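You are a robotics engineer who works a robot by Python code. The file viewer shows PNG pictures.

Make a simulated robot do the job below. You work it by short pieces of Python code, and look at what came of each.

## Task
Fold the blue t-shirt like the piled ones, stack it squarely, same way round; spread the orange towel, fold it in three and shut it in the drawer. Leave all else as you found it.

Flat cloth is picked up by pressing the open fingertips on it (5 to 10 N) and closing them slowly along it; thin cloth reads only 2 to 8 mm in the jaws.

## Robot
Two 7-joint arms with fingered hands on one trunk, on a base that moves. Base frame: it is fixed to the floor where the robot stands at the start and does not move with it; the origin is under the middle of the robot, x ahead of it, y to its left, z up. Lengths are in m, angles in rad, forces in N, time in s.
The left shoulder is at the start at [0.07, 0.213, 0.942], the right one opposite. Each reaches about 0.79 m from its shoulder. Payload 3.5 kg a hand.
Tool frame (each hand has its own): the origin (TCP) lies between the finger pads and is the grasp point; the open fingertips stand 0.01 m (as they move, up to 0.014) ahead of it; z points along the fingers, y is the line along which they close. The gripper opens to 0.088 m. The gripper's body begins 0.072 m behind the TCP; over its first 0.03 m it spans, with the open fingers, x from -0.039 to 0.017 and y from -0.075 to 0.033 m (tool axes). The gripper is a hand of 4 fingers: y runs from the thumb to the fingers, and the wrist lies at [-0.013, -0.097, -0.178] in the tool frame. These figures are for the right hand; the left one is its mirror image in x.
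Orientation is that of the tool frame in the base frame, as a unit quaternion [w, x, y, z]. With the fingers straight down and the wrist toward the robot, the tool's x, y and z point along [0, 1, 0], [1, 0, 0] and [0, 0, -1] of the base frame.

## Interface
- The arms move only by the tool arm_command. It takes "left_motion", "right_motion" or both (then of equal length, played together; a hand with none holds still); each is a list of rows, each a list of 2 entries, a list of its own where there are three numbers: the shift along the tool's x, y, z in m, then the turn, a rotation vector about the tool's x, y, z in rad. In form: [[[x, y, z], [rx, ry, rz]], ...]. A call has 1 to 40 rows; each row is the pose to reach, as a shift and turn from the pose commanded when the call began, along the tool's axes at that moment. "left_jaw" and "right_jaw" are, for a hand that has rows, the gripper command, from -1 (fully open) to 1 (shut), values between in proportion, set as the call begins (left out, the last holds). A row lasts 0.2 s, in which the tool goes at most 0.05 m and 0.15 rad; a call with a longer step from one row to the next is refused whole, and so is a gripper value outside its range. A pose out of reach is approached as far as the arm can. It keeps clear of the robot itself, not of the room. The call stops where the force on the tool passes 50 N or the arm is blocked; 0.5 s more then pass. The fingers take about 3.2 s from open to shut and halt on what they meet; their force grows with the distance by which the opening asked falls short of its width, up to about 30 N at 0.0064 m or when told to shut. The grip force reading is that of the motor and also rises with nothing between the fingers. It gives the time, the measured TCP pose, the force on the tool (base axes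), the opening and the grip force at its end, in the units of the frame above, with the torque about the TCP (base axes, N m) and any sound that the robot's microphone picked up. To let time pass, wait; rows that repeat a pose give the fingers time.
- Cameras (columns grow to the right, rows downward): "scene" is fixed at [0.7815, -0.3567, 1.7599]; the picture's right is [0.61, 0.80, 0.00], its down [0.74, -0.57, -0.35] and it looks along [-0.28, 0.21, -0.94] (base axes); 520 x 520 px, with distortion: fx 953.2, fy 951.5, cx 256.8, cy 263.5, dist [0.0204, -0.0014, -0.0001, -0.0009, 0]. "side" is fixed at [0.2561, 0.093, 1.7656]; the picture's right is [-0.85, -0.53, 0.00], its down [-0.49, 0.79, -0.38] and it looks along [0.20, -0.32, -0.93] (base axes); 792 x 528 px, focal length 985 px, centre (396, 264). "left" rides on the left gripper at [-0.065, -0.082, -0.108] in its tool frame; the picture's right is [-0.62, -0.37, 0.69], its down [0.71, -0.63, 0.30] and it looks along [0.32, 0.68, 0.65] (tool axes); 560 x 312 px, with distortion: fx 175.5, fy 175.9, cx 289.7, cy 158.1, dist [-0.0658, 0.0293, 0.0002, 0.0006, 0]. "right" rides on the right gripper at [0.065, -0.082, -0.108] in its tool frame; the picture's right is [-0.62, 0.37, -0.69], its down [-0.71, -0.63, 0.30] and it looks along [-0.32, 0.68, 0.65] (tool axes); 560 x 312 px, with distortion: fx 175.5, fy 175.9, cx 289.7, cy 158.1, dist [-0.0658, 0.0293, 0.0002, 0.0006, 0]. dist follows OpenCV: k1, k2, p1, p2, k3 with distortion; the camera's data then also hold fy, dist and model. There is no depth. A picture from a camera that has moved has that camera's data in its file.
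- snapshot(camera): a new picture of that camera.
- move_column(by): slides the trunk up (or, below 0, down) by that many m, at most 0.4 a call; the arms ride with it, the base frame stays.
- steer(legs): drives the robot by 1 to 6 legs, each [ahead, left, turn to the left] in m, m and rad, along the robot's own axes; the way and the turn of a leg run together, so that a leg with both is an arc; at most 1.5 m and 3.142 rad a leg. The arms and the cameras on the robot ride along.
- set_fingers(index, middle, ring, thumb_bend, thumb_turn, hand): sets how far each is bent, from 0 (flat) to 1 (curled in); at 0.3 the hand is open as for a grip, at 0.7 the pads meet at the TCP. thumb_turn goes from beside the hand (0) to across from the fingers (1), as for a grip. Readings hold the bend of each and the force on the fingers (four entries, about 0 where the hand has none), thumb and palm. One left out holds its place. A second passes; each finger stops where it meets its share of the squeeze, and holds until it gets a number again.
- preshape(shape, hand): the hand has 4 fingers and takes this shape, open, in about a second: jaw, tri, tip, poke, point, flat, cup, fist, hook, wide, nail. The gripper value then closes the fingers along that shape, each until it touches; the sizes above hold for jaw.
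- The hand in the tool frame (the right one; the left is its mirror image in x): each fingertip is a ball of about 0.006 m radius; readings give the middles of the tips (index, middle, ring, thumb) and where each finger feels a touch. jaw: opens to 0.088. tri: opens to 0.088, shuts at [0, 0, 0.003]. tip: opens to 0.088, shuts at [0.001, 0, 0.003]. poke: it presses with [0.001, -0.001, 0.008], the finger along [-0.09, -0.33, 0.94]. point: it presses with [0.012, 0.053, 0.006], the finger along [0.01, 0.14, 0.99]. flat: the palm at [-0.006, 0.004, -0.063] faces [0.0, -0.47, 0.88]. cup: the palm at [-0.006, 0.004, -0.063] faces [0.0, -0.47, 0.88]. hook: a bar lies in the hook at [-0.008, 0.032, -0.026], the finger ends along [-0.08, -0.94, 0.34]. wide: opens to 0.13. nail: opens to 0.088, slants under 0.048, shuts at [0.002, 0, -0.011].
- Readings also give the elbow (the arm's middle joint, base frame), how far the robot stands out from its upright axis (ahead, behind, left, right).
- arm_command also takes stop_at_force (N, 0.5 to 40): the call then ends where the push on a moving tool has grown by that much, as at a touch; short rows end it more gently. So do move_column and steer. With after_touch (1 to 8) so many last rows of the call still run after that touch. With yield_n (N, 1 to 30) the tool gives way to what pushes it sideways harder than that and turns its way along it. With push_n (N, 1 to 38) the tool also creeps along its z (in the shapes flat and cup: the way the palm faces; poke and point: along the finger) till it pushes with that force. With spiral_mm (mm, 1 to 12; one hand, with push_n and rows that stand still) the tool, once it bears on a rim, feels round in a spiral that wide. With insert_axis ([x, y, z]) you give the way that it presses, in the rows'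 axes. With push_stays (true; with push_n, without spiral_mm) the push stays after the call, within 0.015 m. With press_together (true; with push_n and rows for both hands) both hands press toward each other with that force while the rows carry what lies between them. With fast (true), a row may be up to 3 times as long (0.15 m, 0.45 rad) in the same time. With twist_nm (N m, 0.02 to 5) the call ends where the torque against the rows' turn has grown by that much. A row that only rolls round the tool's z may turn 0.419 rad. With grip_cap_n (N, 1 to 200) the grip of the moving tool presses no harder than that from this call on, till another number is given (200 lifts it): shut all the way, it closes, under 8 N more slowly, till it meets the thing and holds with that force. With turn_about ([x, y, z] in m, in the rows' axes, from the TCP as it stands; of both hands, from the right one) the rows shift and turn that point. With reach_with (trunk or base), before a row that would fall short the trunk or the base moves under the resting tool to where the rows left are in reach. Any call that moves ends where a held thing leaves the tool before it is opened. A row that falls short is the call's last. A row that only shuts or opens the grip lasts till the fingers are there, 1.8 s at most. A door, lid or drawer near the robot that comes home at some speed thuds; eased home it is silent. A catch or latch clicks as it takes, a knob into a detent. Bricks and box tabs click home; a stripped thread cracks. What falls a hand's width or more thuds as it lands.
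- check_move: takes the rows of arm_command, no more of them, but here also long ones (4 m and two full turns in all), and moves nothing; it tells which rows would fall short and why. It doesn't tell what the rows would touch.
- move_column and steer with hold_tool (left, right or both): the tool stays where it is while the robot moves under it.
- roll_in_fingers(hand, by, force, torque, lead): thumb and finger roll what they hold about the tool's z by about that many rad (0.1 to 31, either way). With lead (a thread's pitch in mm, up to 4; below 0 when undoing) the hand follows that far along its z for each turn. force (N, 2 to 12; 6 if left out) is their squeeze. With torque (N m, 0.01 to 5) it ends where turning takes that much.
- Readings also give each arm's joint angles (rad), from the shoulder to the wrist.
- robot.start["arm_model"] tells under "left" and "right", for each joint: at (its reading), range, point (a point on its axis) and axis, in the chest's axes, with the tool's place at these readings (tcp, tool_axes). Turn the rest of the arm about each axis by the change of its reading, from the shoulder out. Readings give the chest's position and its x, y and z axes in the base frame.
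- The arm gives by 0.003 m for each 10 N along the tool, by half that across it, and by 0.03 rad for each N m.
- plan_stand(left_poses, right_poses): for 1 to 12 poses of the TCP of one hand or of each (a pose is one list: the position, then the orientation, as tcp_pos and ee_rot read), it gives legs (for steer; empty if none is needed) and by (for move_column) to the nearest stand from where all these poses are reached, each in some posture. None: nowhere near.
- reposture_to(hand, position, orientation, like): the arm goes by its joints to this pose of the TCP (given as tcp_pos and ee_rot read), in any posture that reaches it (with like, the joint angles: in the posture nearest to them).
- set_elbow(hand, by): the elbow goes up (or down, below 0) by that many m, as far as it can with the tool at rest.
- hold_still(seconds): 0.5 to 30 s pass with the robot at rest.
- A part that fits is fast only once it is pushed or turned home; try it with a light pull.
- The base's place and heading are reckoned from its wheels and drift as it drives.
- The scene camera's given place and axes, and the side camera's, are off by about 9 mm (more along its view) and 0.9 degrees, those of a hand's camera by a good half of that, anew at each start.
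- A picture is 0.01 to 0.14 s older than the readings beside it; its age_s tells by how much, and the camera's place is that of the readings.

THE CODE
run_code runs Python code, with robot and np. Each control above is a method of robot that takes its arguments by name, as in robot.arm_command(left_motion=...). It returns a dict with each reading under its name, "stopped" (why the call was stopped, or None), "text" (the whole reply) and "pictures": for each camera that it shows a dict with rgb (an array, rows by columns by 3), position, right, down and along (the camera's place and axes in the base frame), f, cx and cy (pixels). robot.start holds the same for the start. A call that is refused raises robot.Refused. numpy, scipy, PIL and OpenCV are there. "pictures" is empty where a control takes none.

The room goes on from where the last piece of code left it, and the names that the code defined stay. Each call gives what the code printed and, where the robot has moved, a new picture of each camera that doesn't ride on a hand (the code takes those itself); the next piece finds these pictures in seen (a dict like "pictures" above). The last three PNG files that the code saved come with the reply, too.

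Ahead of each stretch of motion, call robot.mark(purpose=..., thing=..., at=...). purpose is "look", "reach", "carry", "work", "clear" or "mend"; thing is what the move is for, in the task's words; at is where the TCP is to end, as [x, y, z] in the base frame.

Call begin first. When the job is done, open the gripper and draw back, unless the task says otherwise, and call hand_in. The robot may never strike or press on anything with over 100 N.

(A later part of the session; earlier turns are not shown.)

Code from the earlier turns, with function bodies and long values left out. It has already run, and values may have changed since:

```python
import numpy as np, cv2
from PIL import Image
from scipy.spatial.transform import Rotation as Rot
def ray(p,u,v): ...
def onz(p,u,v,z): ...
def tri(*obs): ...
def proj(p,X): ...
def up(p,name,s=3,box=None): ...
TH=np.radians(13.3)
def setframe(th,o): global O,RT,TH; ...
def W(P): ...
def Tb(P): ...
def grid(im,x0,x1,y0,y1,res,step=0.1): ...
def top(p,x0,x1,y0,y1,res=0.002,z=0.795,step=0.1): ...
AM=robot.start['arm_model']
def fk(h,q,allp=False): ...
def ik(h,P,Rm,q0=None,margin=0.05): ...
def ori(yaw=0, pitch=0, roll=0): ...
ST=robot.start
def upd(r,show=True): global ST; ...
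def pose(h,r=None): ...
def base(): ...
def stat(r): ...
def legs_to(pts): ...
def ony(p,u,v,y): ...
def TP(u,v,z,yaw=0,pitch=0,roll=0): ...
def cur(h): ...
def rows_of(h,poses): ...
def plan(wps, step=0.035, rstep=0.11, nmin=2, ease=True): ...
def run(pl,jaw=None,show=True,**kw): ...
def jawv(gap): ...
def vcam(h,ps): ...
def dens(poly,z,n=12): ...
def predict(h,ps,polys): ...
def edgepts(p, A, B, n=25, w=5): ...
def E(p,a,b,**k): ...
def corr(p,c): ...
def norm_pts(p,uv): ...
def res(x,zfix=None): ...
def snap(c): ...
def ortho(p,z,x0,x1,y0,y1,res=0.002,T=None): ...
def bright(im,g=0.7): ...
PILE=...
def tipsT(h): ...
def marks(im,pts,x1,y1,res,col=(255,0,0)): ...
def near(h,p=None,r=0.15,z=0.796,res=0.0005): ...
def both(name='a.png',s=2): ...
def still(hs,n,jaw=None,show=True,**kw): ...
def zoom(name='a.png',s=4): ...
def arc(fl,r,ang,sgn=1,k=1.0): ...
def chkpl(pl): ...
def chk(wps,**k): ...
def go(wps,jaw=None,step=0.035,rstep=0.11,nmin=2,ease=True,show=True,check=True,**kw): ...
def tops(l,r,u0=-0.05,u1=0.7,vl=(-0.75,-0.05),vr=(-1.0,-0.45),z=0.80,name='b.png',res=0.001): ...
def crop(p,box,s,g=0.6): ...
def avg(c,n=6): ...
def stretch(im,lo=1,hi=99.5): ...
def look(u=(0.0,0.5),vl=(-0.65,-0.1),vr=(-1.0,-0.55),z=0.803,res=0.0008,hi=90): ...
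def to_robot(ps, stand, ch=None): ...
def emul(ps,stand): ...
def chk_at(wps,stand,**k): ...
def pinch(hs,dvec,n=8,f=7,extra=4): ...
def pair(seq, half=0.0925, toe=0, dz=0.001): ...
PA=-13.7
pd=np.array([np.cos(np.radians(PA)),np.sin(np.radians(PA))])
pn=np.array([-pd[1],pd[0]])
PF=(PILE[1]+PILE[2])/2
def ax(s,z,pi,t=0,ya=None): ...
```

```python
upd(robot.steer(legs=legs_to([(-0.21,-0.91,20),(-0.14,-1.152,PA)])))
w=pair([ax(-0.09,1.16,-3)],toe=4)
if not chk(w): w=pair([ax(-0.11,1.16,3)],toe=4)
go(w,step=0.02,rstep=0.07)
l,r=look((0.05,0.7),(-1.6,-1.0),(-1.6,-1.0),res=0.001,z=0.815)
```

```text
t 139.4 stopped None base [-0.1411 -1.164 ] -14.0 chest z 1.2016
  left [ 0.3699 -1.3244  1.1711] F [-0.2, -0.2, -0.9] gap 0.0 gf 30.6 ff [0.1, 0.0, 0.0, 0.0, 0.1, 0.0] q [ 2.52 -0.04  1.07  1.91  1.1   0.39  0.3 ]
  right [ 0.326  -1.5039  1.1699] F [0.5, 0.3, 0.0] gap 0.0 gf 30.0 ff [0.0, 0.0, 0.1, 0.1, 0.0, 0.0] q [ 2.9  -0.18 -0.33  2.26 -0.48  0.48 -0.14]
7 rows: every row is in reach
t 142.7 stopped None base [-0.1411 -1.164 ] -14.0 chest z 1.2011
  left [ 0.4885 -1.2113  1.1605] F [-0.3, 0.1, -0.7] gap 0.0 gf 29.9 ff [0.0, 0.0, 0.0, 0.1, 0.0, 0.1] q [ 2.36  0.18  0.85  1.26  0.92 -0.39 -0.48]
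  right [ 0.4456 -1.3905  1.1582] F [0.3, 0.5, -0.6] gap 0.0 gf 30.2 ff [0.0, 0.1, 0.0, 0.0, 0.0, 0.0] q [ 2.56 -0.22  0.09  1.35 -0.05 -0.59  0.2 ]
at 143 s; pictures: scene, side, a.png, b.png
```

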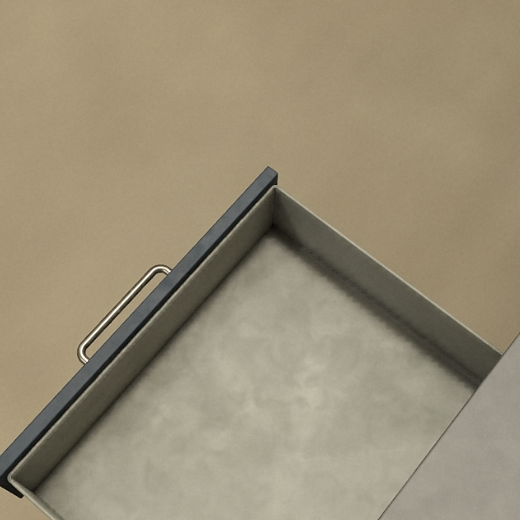

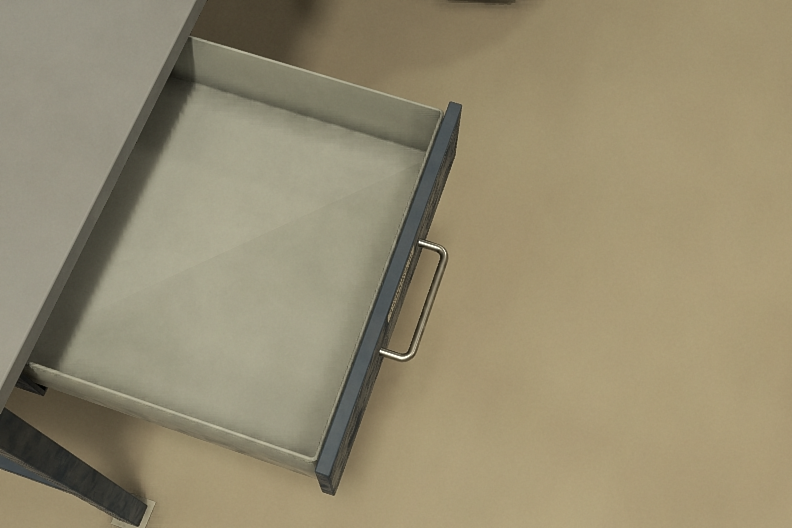

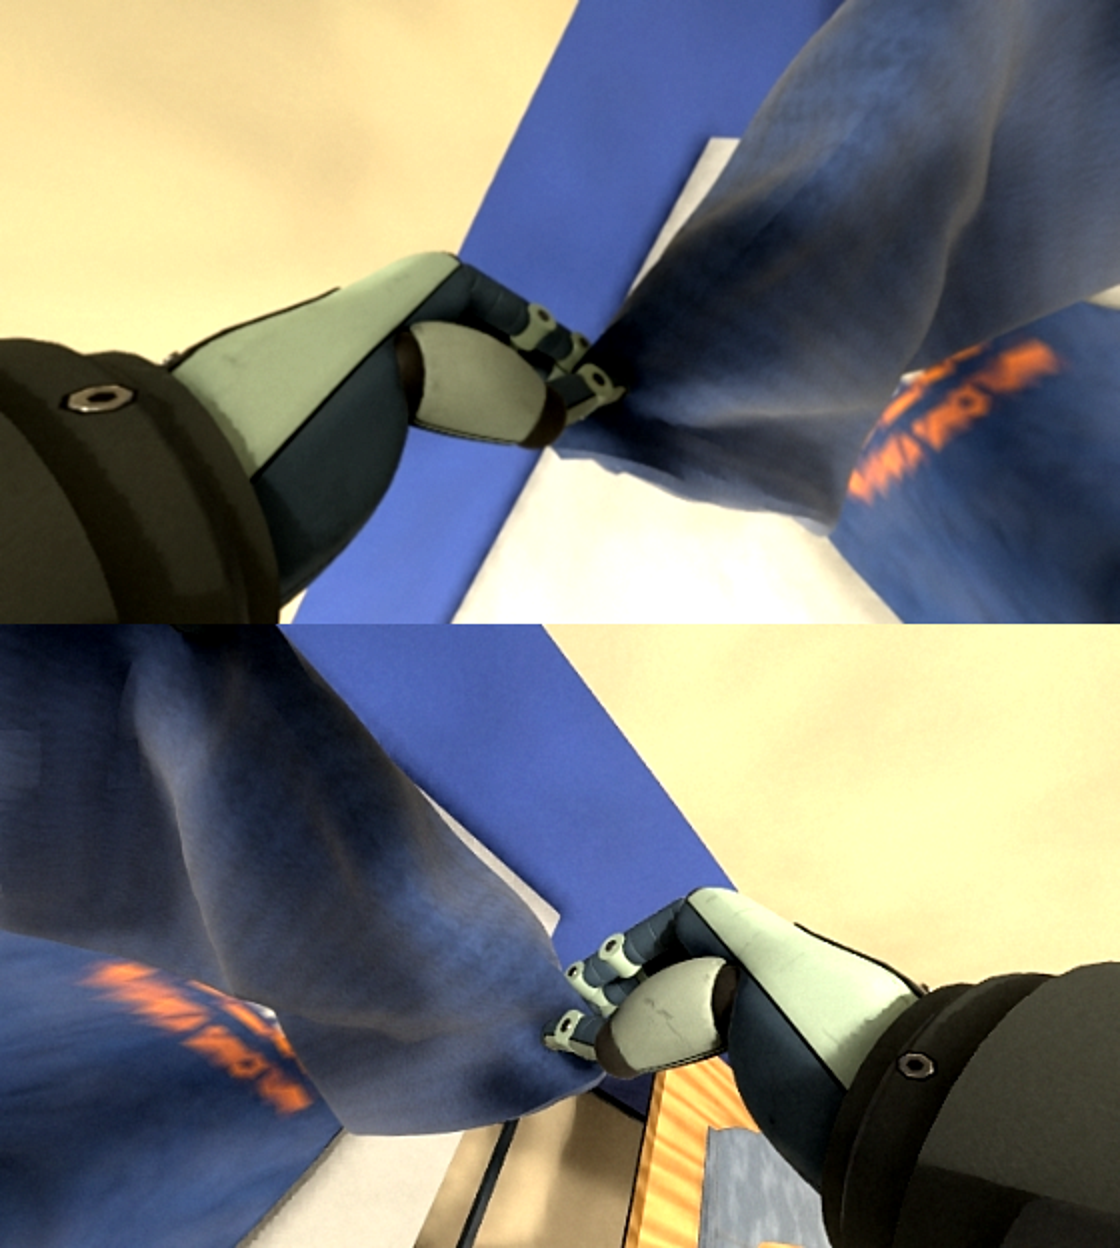

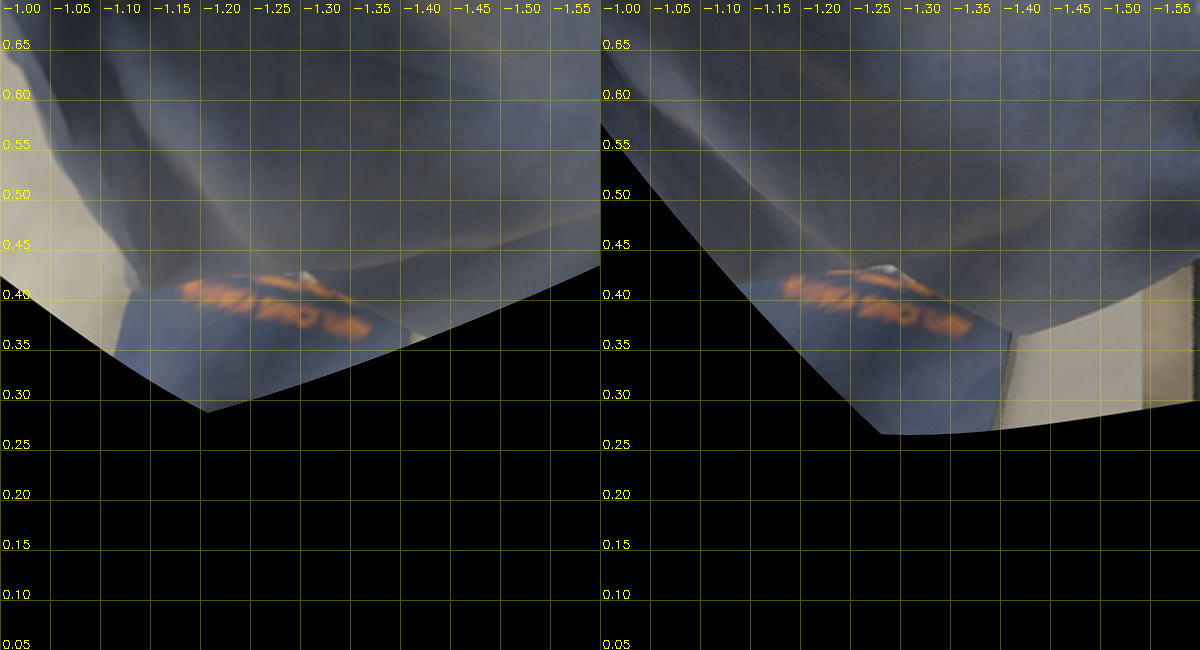

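```python
PF=(PILE[1]+PILE[2])/2+np.array([-0.006,0.008])
w=pair([ax(0.0,1.15,22),ax(0.07,1.125,35),ax(0.045,1.092,36),ax(-0.04,1.055,35),ax(-0.115,0.99,32),ax(-0.195,0.91,28),ax(-0.245,0.862,26)],toe=2)
robot.mark(purpose='carry',thing='blue t-shirt',at=w['right'][-1][0].tolist())
go(w,step=0.018,rstep=0.08)
l,r=look((0.05,0.7),(-1.6,-1.0),(-1.6,-1.0),res=0.001,z=0.825)
```

```text
t 152.4 stopped None base [-0.141 -1.164] -14.0 chest z 1.2018
  left [ 0.3322 -1.1654  0.8661] F [3.1, 0.1, 7.0] gap 0.0 gf 29.6 ff [0.0, 0.1, 0.1, 0.0, 0.1, 0.0] q [ 1.49  0.47  0.96  2.15  0.96  1.51 -0.08]
  right [ 0.2903 -1.3467  0.8664] F [5.4, 1.0, 10.5] gap 0.0 gf 30.1 ff [0.0, 0.1, 0.0, 0.1, 0.0, 0.1] q [ 1.28  0.46  1.23  2.09  1.1   1.57 -0.18]
at 152 s; pictures: scene, side, a.png, b.png
```

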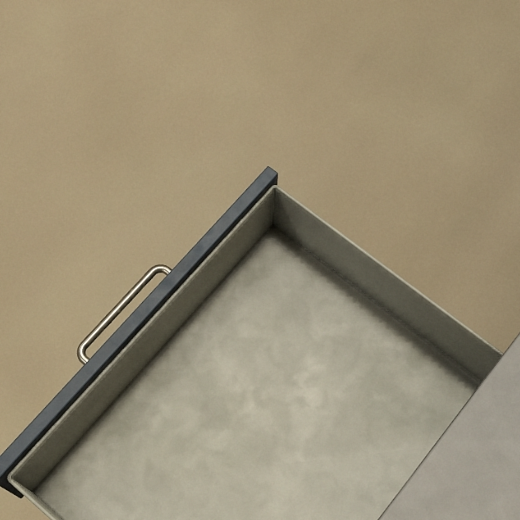

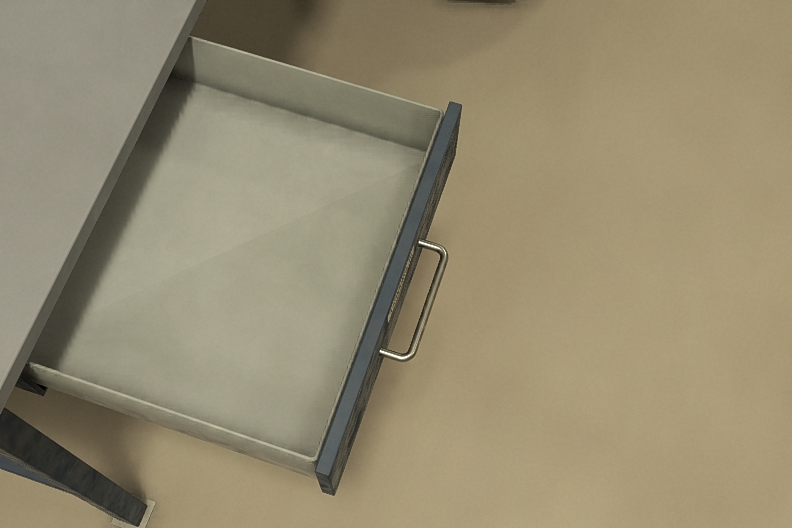

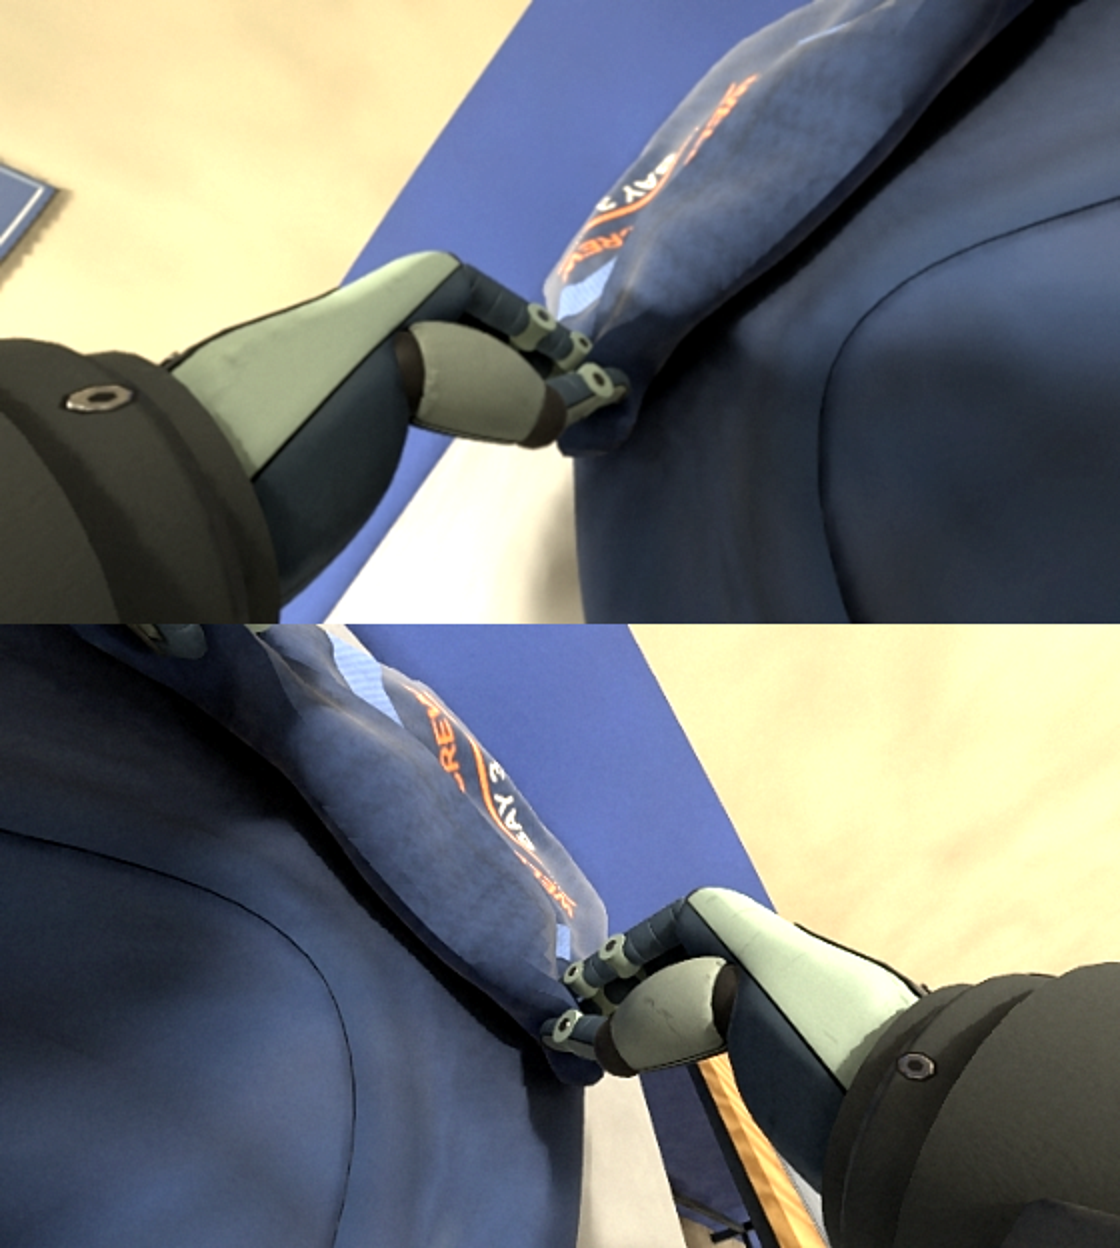

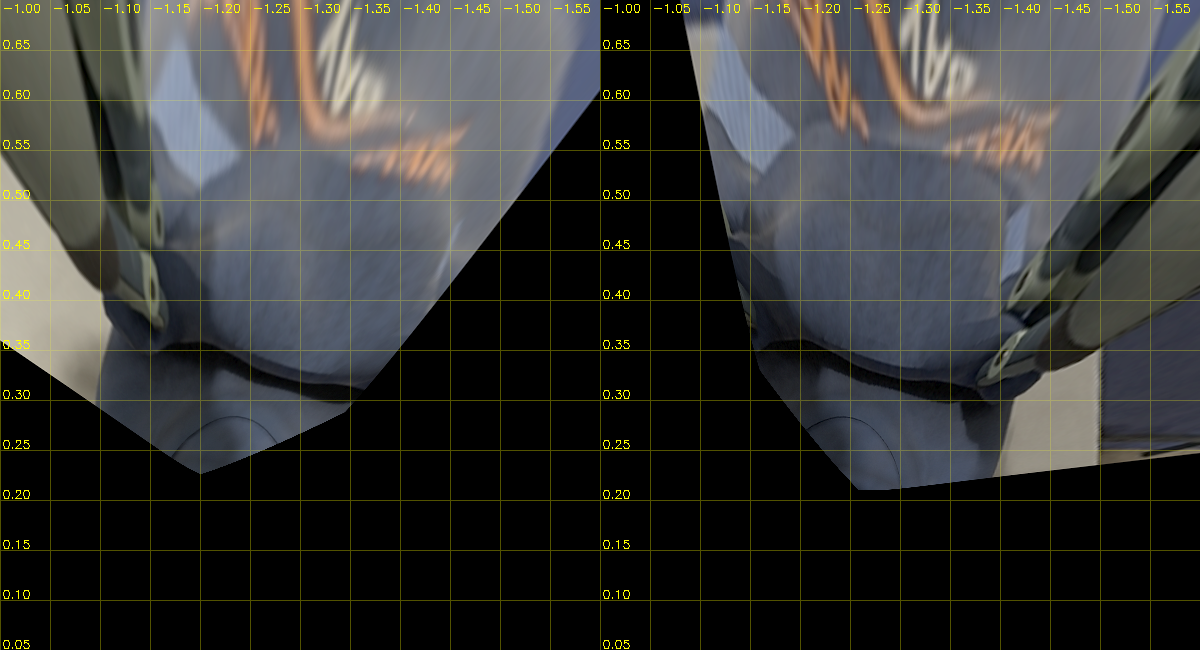

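```python
def axc(X):
    X=Tb(X);d=X[:2]-PF;return np.array([d@pd,d@pn,X[2]])
for nm,a,b in[('3',(302,101.5),(248.5,74)),('W end',(372.5,41),(284,141)),('crew W',(284,135),(211,36)),('B',(333,82),(255,108))]:
    X,e=tri((l,*a),(r,*b));print(nm,axc(X),e)
w=pair([ax(-0.246,0.880,24),ax(-0.262,0.880,20)],toe=2)
go(w,step=0.008)
l,r=look((0.05,0.7),(-1.6,-1.0),(-1.6,-1.0),res=0.001,z=0.84)
```

```text
3 [-0.0091  0.0379  0.8666] [0.0001, 0.0001]
W end [-0.0767 -0.0923  0.8518] [0.0014, 0.0014]
crew W [-0.0715  0.0995  0.8675] [0.0012, 0.0012]
B [-0.0629 -0.0181  0.8513] [0.0036, 0.0036]
t 153.9 stopped None base [-0.1411 -1.164 ] -14.0 chest z 1.2016
  left [ 0.3139 -1.1616  0.8787] F [0.2, 0.2, 0.2] gap 0.0 gf 30.1 ff [0.1, 0.0, 0.0, 0.1, 0.0, 0.1] q [ 1.17  0.71  1.46  2.25  0.96  1.46 -0.54]
  right [ 0.2689 -1.3407  0.8751] F [1.7, 0.2, 1.9] gap 0.0 gf 29.8 ff [0.0, 0.0, 0.0, 0.0, 0.0, 0.1] q [ 0.88  0.6   1.79  2.19  1.09  1.53 -0.69]
at 154 s; pictures: scene, side, a.png, b.png
```

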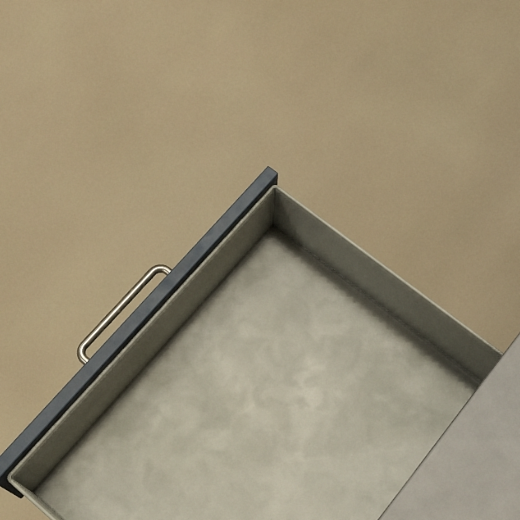

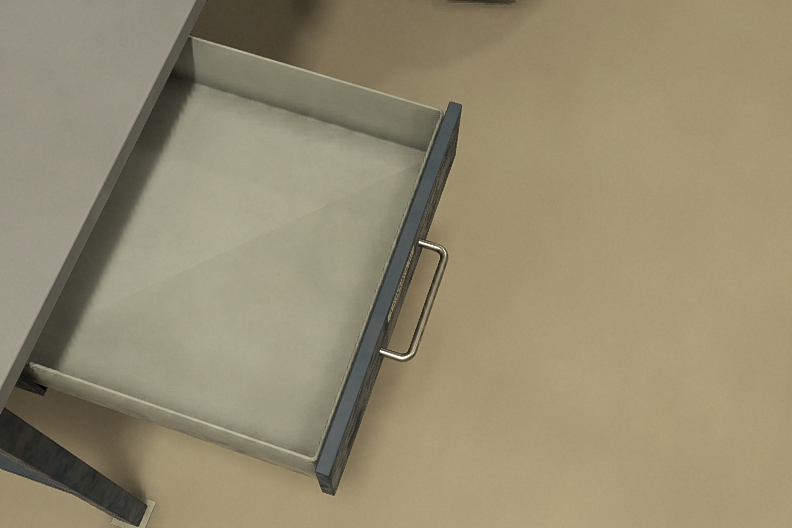

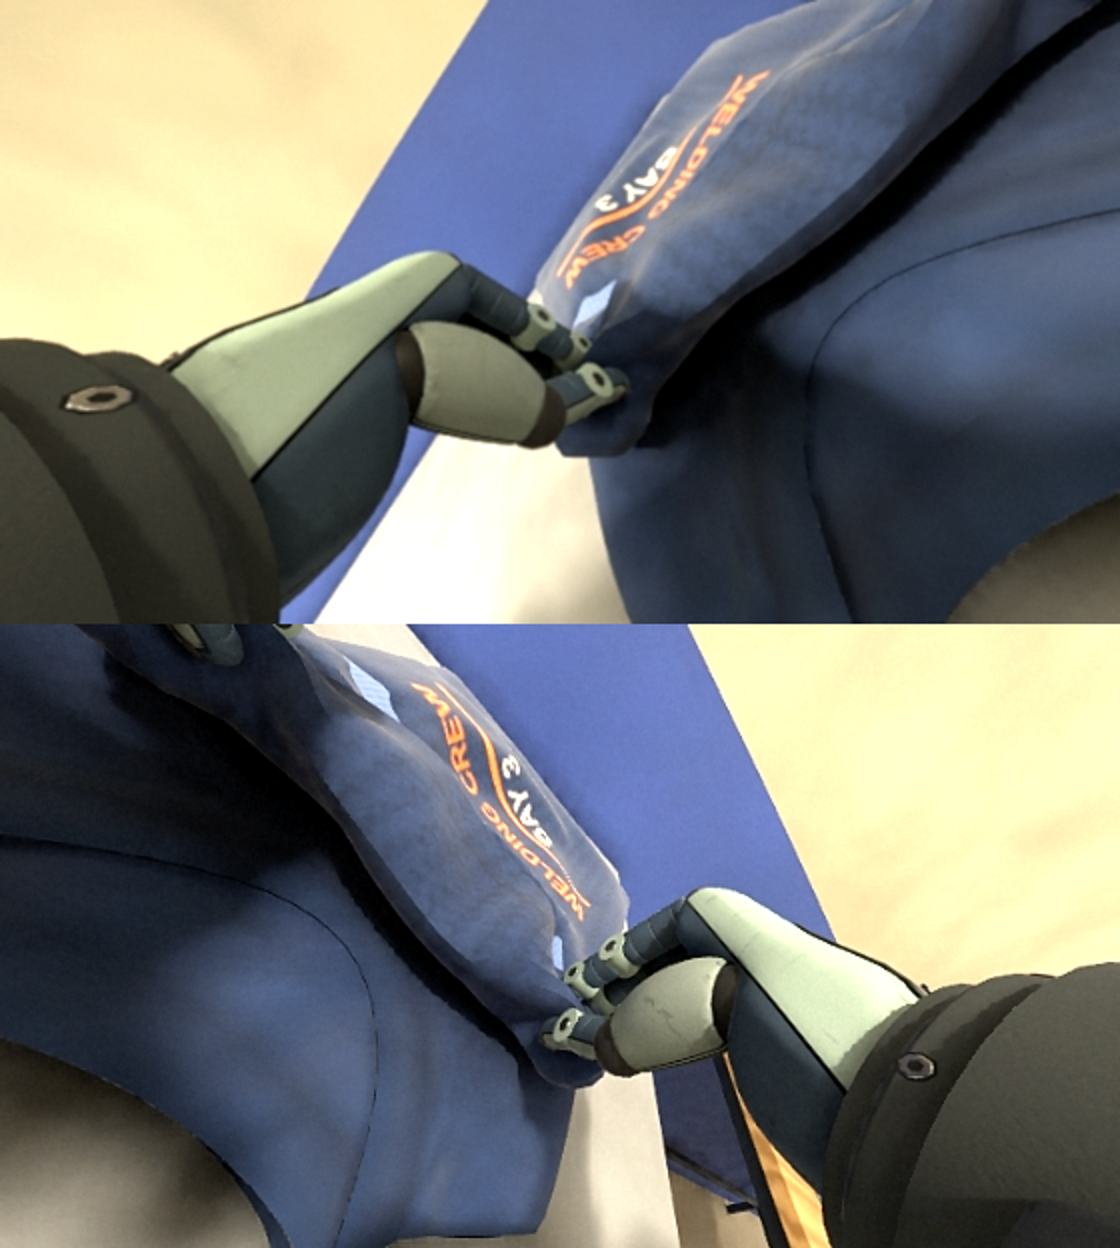

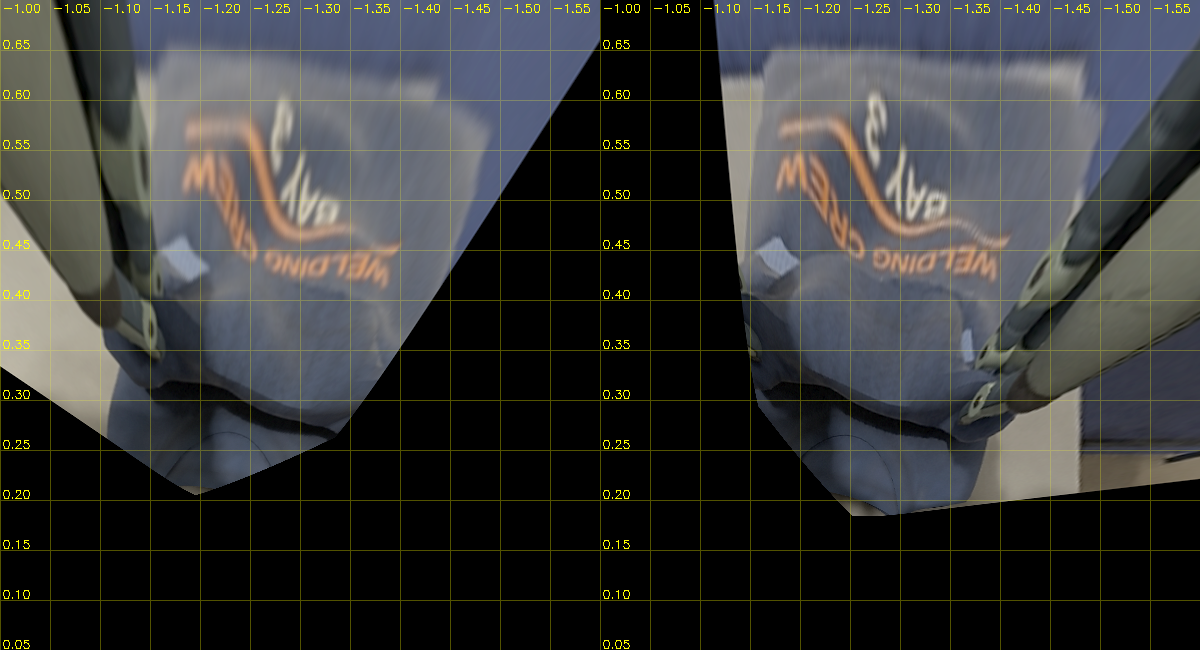

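```python
print(Tb(ST['left_elbow']),Tb(ST['right_elbow']))
for h in('left','right'):
    P,R,pts=fk(h,ST[h+'_joint angles'],True);print(h,np.array(pts)[[1,3,4,5,6]]+[0,0,1.2],P+[0,0,1.2])
for nm,a,b in[('3',(302.5,101),(256,71)),('W end',(380,37),(290,146)),('crew W',(285,141),(209,31)),('B',(334,79),(271,108))]:
    X,e=tri((l,*a),(r,*b));print(nm,axc(X),e)
chk(pair([ax(-0.275,0.882,12),ax(-0.285,0.92,5),ax(-0.22,1.0,0)],toe=2))
```

```text
[ 0.2351 -0.8613  1.1031] [ 0.0407 -1.5744  1.042 ]
left [[0.0677 0.2137 1.2001]
 [0.2897 0.3839 1.1019]
 [0.3124 0.1642 1.0688]
 [0.2847 0.1281 1.0125]
 [0.3309 0.1267 0.9828]] [0.4366 0.1108 0.8792]
right [[ 0.0676 -0.212   1.2006]
 [ 0.2725 -0.3554  1.0414]
 [ 0.317  -0.1372  1.0605]
 [ 0.2867 -0.0926  1.0125]
 [ 0.3323 -0.0908  0.9818]] [ 0.4357 -0.0741  0.876 ]
3 [-0.0252  0.036   0.8523] [0.0003, 0.0003]
W end [-0.088  -0.1085  0.8345] [0.0004, 0.0004]
crew W [-0.1026  0.1039  0.8555] [0.0001, 0.0001]
B [-0.014  -0.0354  0.8255] [0.0007, 0.0007]
7 rows: every row is in reach
at 154 s; pictures: scene, side
```

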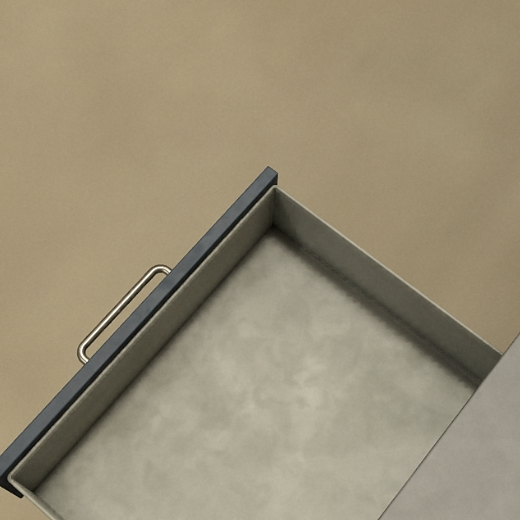

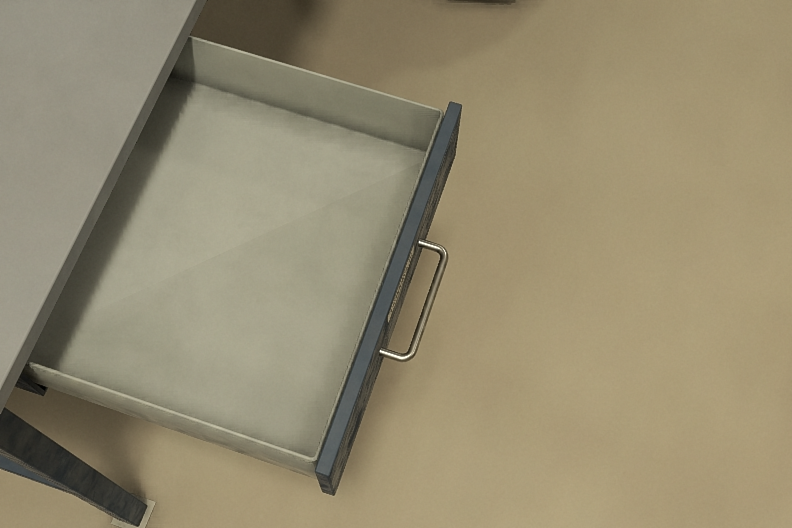

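```python
w=pair([ax(-0.268,0.880,17),ax(-0.280,0.882,10)],toe=2)
robot.mark(purpose='clear',thing='blue t-shirt',at=w['right'][-1][0].tolist())
go(w,jaw={'left':jawv(0.045),'right':jawv(0.045)},nmin=10,ease=False)
w=pair([ax(-0.287,0.92,4),ax(-0.25,1.0,-5)],toe=2,half=0.10)
go(w,step=0.025)
def axtop(p,z,s0=-0.45,s1=0.1,t=0.22,res=0.0008):
    T=lambda P:W(np.c_[PF+np.outer(P[:,0],pd)+np.outer(P[:,1],pn),P[:,2]])
    return bright(grid(ortho(p,z,s0,s1,-t,t,res,T),s0,s1,-t,t,res,0.05))
def looka(z=0.855):
    l,r=avg('left',4),avg('right',4)
    Image.fromarray(np.vstack([stretch(l['rgb'],1,90),stretch(r['rgb'],1,90)])).resize((1120,1248),Image.BICUBIC).save('a.png')
    Image.fromarray(np.hstack([axtop(l,z),axtop(r,z)])).save('b.png');return l,r
l,r=looka()
```

```text
t 156.4 stopped None base [-0.1411 -1.164 ] -14.0 chest z 1.2016
  left [ 0.2971 -1.1576  0.8834] F [-0.3, 0.1, -0.2] gap 0.0448 gf 0.0 ff [0.0, 0.1, 0.0, 0.0, 0.0, 0.0] q [ 0.21  0.54  2.55  2.31  0.62  1.49 -1.77]
  right [ 0.2537 -1.3368  0.8803] F [0.4, 0.1, 0.0] gap 0.0451 gf 0.1 ff [0.0, 0.0, 0.1, 0.0, 0.1, 0.0] q [ 0.33  0.47  2.43  2.24  0.81  1.55 -1.53]
Traceback (most recent call last):
  File "code52", line 6, in <module>
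    go(w,step=0.025)
    ~~^^^^^^^^^^^^^^
  File "code19", line 13, in go
    if 'every row is in reach' not in t: raise RuntimeError(t)
                                         ^^^^^^^^^^^^^^^^^^^^^
RuntimeError: left hand would fall short: row 5, 6 (row 5: joint 3, 6 at its end (1 is at the shoulder); short by 0.008 m and 0.017 rad; another posture of the arm reaches the last pose; with reach_with the robot looks for a place from which the rows are in reach)
at 156 s; pictures: scene, side
```

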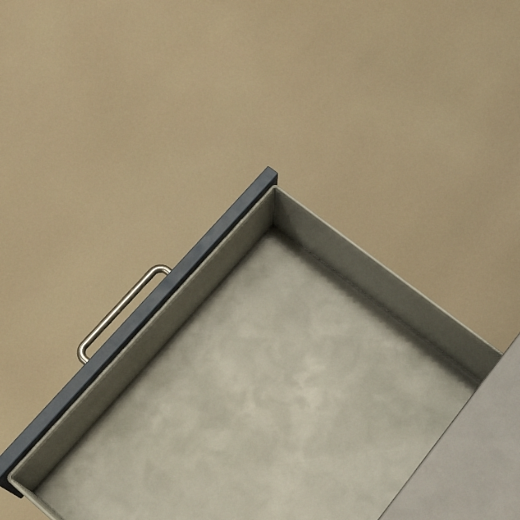

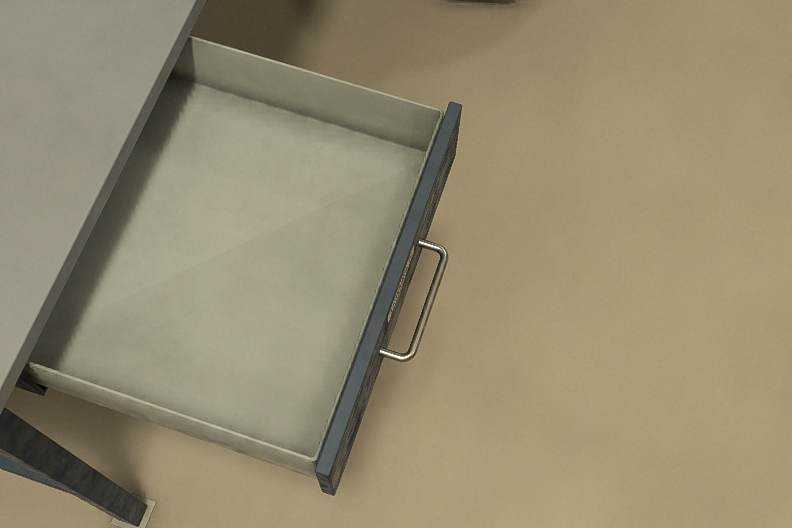

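```python
print(Tb(ST['left_elbow']),Tb(ST['right_elbow']))
robot.mark(purpose='clear',thing='blue t-shirt',at=(pose('right')[0]+[0,0,0.06]).tolist())
upd(robot.move_column(by=0.06))
def axtop(p,z,s0=-0.45,s1=0.1,t=0.22,res=0.0008):
    T=lambda P:W(np.c_[PF+np.outer(P[:,0],pd)+np.outer(P[:,1],pn),P[:,2]])
    return bright(grid(ortho(p,z,s0,s1,-t,t,res,T),s0,s1,-t,t,res,0.05))
def looka(z=0.855):
    l,r=avg('left',4),avg('right',4)
    Image.fromarray(np.vstack([stretch(l['rgb'],1,90),stretch(r['rgb'],1,90)])).resize((1120,1248),Image.BICUBIC).save('a.png')
    Image.fromarray(np.hstack([axtop(l,z),axtop(r,z)])).save('b.png');return l,r
l,r=looka()
# which postures reach the present poses
for h in('left','right'):
    P,R=to_robot(pose(h),(*base()[0],np.degrees(base()[1])))
    for q0 in([2.0,0.2,0.3,2.0,0.3,0.8,0.0] if h=='left' else [2.0,0.2,-0.3,2.0,-0.3,0.8,0.0],AM[h]['at']):
        q,e,er=ik(h,P,R,q0);print(h,q,round(e,4),round(er,3),fk(h,q,True)[2][3])
```

```text
[ 0.0871 -0.8579  0.9509] [-0.0452 -1.5256  0.9519]
t 157.8 stopped None base [-0.1411 -1.164 ] -14.0 chest z 1.2613
  left [ 0.2979 -1.1574  0.9423] F [-0.4, 0.3, -0.1] gap 0.0448 gf 0.0 ff [0.0, 0.0, 0.0, 0.1, 0.0, 0.0] q [ 0.21  0.54  2.54  2.3   0.63  1.48 -1.75]
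  right [ 0.2544 -1.3374  0.9397] F [0.2, 0.2, 0.4] gap 0.0451 gf 0.0 ff [0.0, 0.0, 0.0, 0.1, 0.1, 0.0] q [ 0.33  0.47  2.43  2.24  0.82  1.55 -1.52]
left [ 2.0494 -0.1076  0.4779  2.2812  0.8168  0.9096  0.6136] 0.0001 0.0 [0.3384 0.169  0.1125]
left [1.9886 0.0141 0.5748 2.2764 0.9358 0.9303 0.5567] 0.0 0.0 [0.3472 0.2023 0.0984]
right [ 2.0977 -0.3514  0.4626  2.221   0.7764  0.8109  0.7818] 0.0001 0.001 [ 0.316  -0.0983  0.1158]
right [ 2.0987 -0.3514  0.4617  2.221   0.7734  0.8104  0.7799] 0.0001 0.001 [ 0.3159 -0.0983  0.116 ]
at 158 s; pictures: scene, side, a.png, b.png
```

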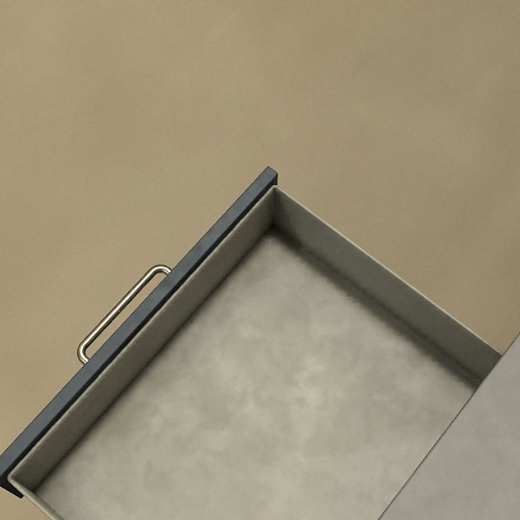

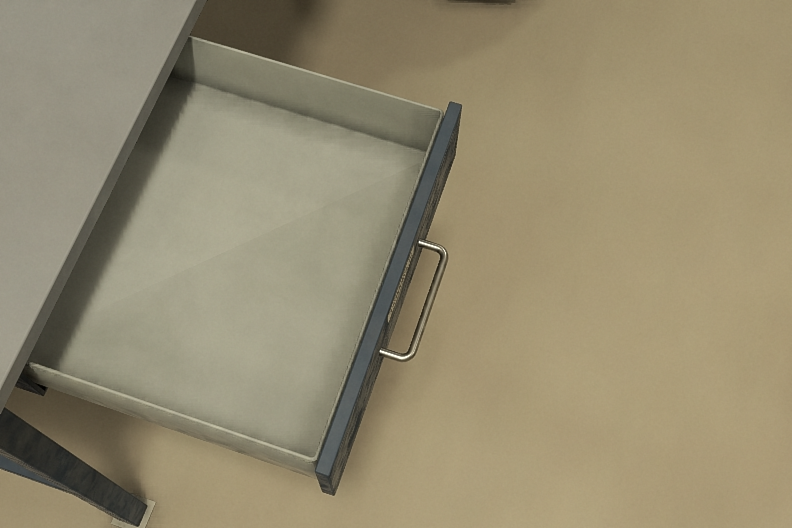

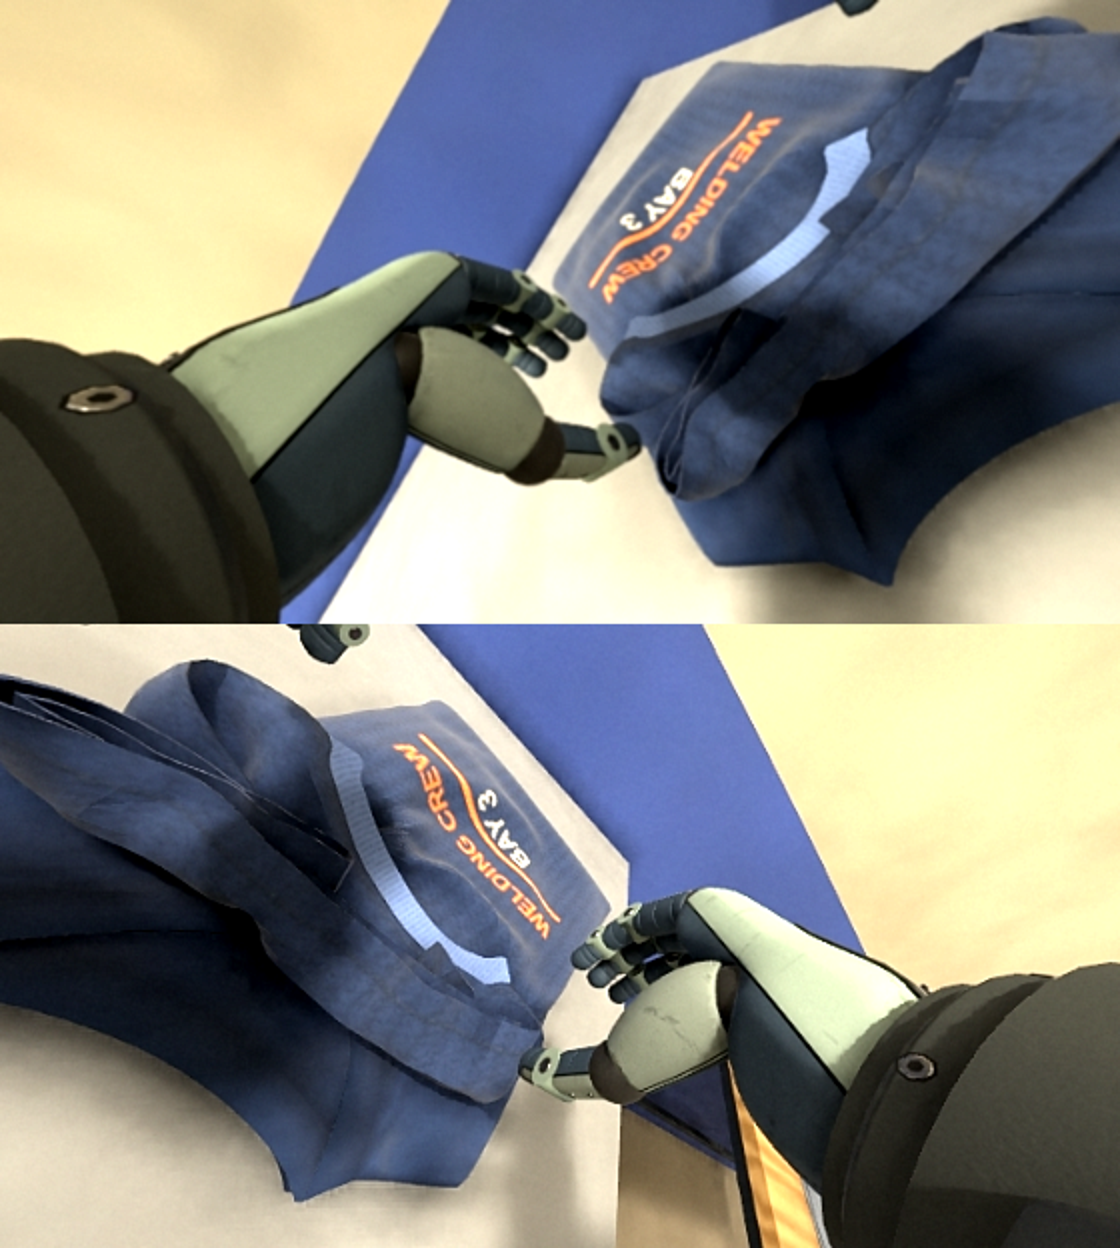

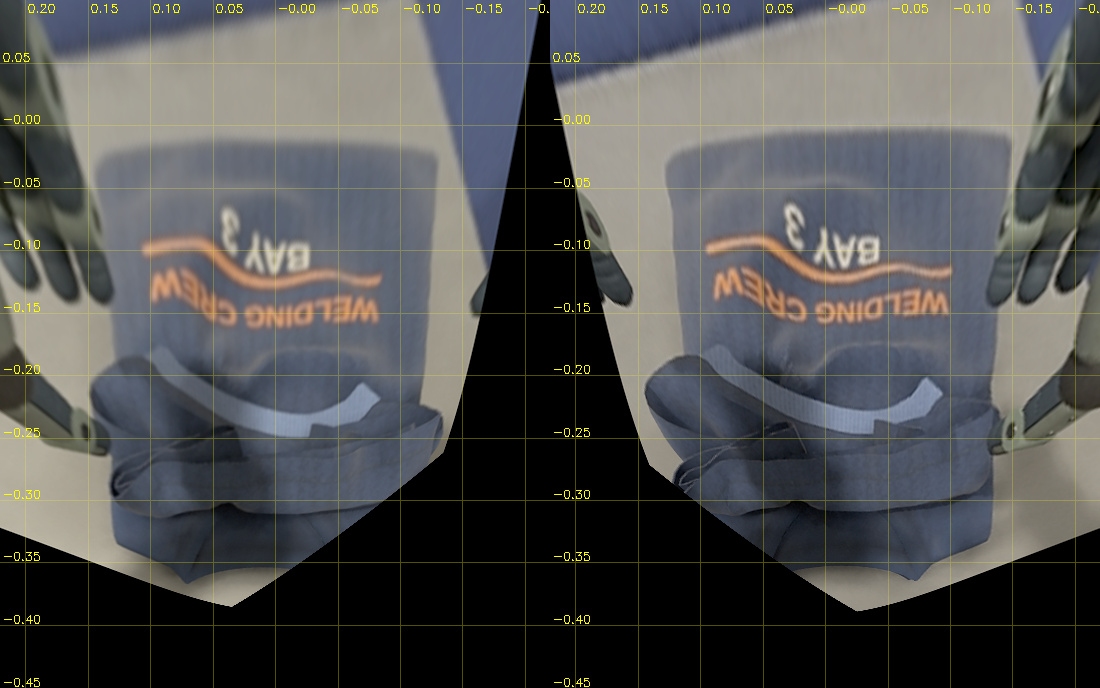

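```python
robot.mark(purpose='reach',thing='blue t-shirt',at=W([0.33,-1.35,0.89]).tolist())
upd(robot.set_elbow(hand='left',by=0.28),False);upd(robot.set_elbow(hand='right',by=0.28))
print(Tb(ST['left_elbow']),Tb(ST['right_elbow']))
w=pair([ax(-0.215,0.93,-18),ax(-0.21,0.885,-18),ax(-0.30,0.884,-18),ax(-0.425,0.880,-18),ax(-0.43,0.93,-15)],toe=0,half=0.088,dz=0.0015)
chk(w,step=0.015)
```

```text
t 162.7 stopped None base [-0.1411 -1.164 ] -14.0 chest z 1.262
  left [ 0.299  -1.1566  0.943 ] F [-0.2, 0.0, 0.1] gap 0.0448 gf 0.1 ff [0.0, 0.0, 0.0, 0.0, 0.0, 0.0] q [ 1.06  0.64  1.14  2.27 -1.44  1.54 -2.69]
  right [ 0.255  -1.3375  0.9401] F [0.0, 0.5, 0.3] gap 0.0451 gf 0.1 ff [0.0, 0.0, 0.0, 0.0, 0.1, 0.0] q [ 1.16  0.51  1.04  2.21 -1.41  1.61 -2.55]
[ 0.2242 -0.8731  1.1291] [ 0.0818 -1.5627  1.1402]
29 rows: left hand would fall short: row 5, 6, 7, 8, 9, 10, 11, 12, 13, 28, 29 (row 5: joint 3, 7 at its end (1 is at the shoulder); short by 0.005 m and 0.052 rad; the last pose is in reach with the trunk moved by -0.3 m; with reach_with the robot looks for a place from which the rows are in reach)
at 163 s; pictures: scene, side
```

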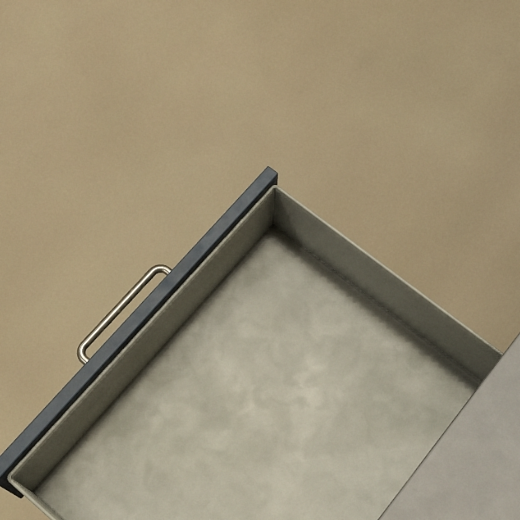

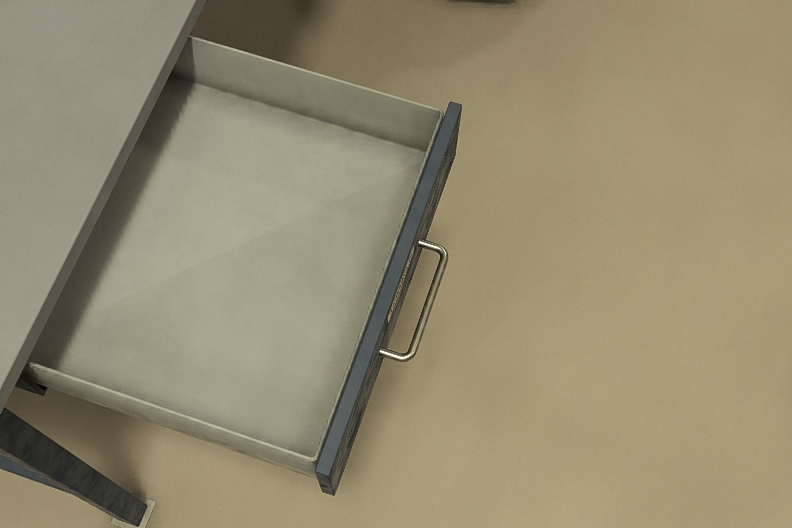

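```python
def stand(): return (*base()[0],np.degrees(base()[1]))
def from_robot(P):
    st=stand();Rb=Rot.from_euler('z',TH+np.radians(st[2])).as_matrix()
    return Rb@P+W([st[0],st[1],ST['chest position'][2]])
tg=pair([ax(-0.21,1.0,-12)],half=0.115)
QT={}
for h in('left','right'):
    P,R=to_robot(tg[h][0],stand());q,e,er=ik(h,P,R,[2.0,0.2,0.7,1.9,0.9,0.4,0.2]);QT[h]=q;print(h,q,e,er)
    q0=np.array(ST[h+'_joint angles'])
    for t in np.linspace(0,1,7):
        p,Rr,pts=fk(h,q0+(q-q0)*t,True);print('  ',axc(from_robot(p)),'z axis',Rr[:,2],'elbow',pts[3])
```

```text
left [ 2.1344  0.3676  0.7325  1.9046  0.7824  0.1181 -0.1309] 7.77966336099629e-06 8.09477900550697e-05
   [-0.2835  0.0912  0.9455] z axis [ 0.1749 -0.0055 -0.9845] elbow [ 0.2823  0.3698 -0.1321]
   [-0.2318  0.0284  0.9997] z axis [ 0.4465 -0.1425 -0.8834] elbow [ 0.3078  0.3588 -0.0957]
   [-0.221  -0.0358  1.0278] z axis [ 0.4934 -0.3334 -0.8033] elbow [ 0.3266  0.3477 -0.0541]
   [-0.2308 -0.0693  1.0189] z axis [ 0.3479 -0.4273 -0.8345] elbow [ 0.3375  0.3364 -0.0087]
   [-0.2359 -0.0513  0.9904] z axis [ 0.1284 -0.3424 -0.9307] elbow [0.3398 0.325  0.0388]
   [-0.2257  0.0168  0.9757] z axis [-0.0728 -0.1507 -0.9859] elbow [0.3331 0.3135 0.0867]
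   [-0.21   0.115  1.001] z axis [-0.2079 -0.0012 -0.9781] elbow [0.3175 0.3019 0.1333]
right [ 2.0994  0.2591  0.7873  1.852   0.8094  0.1022 -0.0619] 6.742222580388773e-06 7.131824506352722e-05
   [-0.2837 -0.0956  0.943 ] z axis [ 0.1772  0.0071 -0.9842] elbow [ 0.3088 -0.3347 -0.1206]
   [-0.2329 -0.0338  0.9972] z axis [ 0.449   0.1587 -0.8793] elbow [ 0.329  -0.3238 -0.0835]
   [-0.2227  0.0281  1.0245] z axis [ 0.4858  0.3507 -0.8007] elbow [ 0.343  -0.3128 -0.043 ]
   [-0.2317  0.0595  1.0154] z axis [ 0.3351  0.4349 -0.8358] elbow [ 0.3502 -0.3016 -0.0002]
   [-0.2356  0.0416  0.9881] z axis [ 0.1191  0.341  -0.9325] elbow [ 0.3503 -0.2904  0.0438]
   [-0.2251 -0.0232  0.9746] z axis [-0.076   0.1472 -0.9862] elbow [ 0.343  -0.2791  0.0876]
   [-0.21  -0.115  0.999] z axis [-0.2079 -0.0013 -0.9782] elbow [ 0.3285 -0.2677  0.1301]
at 163 s; pictures: none, as the robot has not moved
```

```python
for pi,z in((-12,0.879),(-8,0.876),(0,0.869),(8,0.875)):
    w=pair([ax(-0.215,0.93,pi),ax(-0.21,z+0.002,pi),ax(-0.30,z,pi),ax(-0.42,z-0.003,pi),ax(-0.425,0.93,pi)],half=0.088,dz=0.0015)
    print(pi,end=' ');chk(w,step=0.015)
for half,pi in((0.2,10),(0.25,10),(0.25,20)):
    print(half,pi,end=' ');chk(pair([ax(-0.26,0.98,pi)],half=half))
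```

```text
-12 30 rows: left hand would fall short: row 6, 7, 8, 9, 10, 11, 12, 29, 30 (row 6: joint 3, 7 at its end (1 is at the shoulder); short by 0.004 m and 0.035 rad; the last pose is in reach with the trunk moved by -0.3 m; with reach_with the robot looks for a place from which the rows are in reach)
-8 30 rows: left hand would fall short: row 8, 9, 10, 11, 28, 29, 30 (row 8: joint 3, 7 at its end (1 is at the shoulder); short by 0.009 m and 0.017 rad; the last pose is in reach with the trunk moved by -0.35 m; with reach_with the robot looks for a place from which the rows are in reach)
0 31 rows: left hand would fall short: row 29, 30, 31 (row 29: joint 4 at its end (1 is at the shoulder); short by 0.011 m and 0.0 rad; the last pose is in reach with the trunk moved by -0.35 m; with reach_with the robot looks for a place from which the rows are in reach)
8 30 rows: left hand would fall short: row 28, 29, 30 (row 28: joint 4 at its end (1 is at the shoulder); short by 0.008 m and 0.0 rad; the last pose is in reach with the trunk moved by -0.4 m; with reach_with the robot looks for a place from which the rows are in reach)
0.2 10 4 rows: left hand would fall short: row 3, 4 (row 3: joint 3, 7 at its end (1 is at the shoulder); short by 0.023 m and 0.0 rad; another posture of the arm reaches the last pose; with reach_with the robot looks for a place from which the rows are in reach)
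0.25 10 6 rows: left hand would fall short: row 3, 4, 5, 6 (row 3: joint 3, 7 at its end (1 is at the shoulder); short by 0.018 m and 0.0 rad; another posture of the arm reaches the last pose; with reach_with the robot looks for a place from which the rows are in reach)
0.25 20 6 rows: left hand would fall short: row 3, 4, 5, 6 (row 3: joint 3, 7 at its end (1 is at the shoulder); short by 0.01 m and 0.017 rad; another posture of the arm reaches the last pose; with reach_with the robot looks for a place from which the rows are in reach)
at 163 s; pictures: scene, side
```

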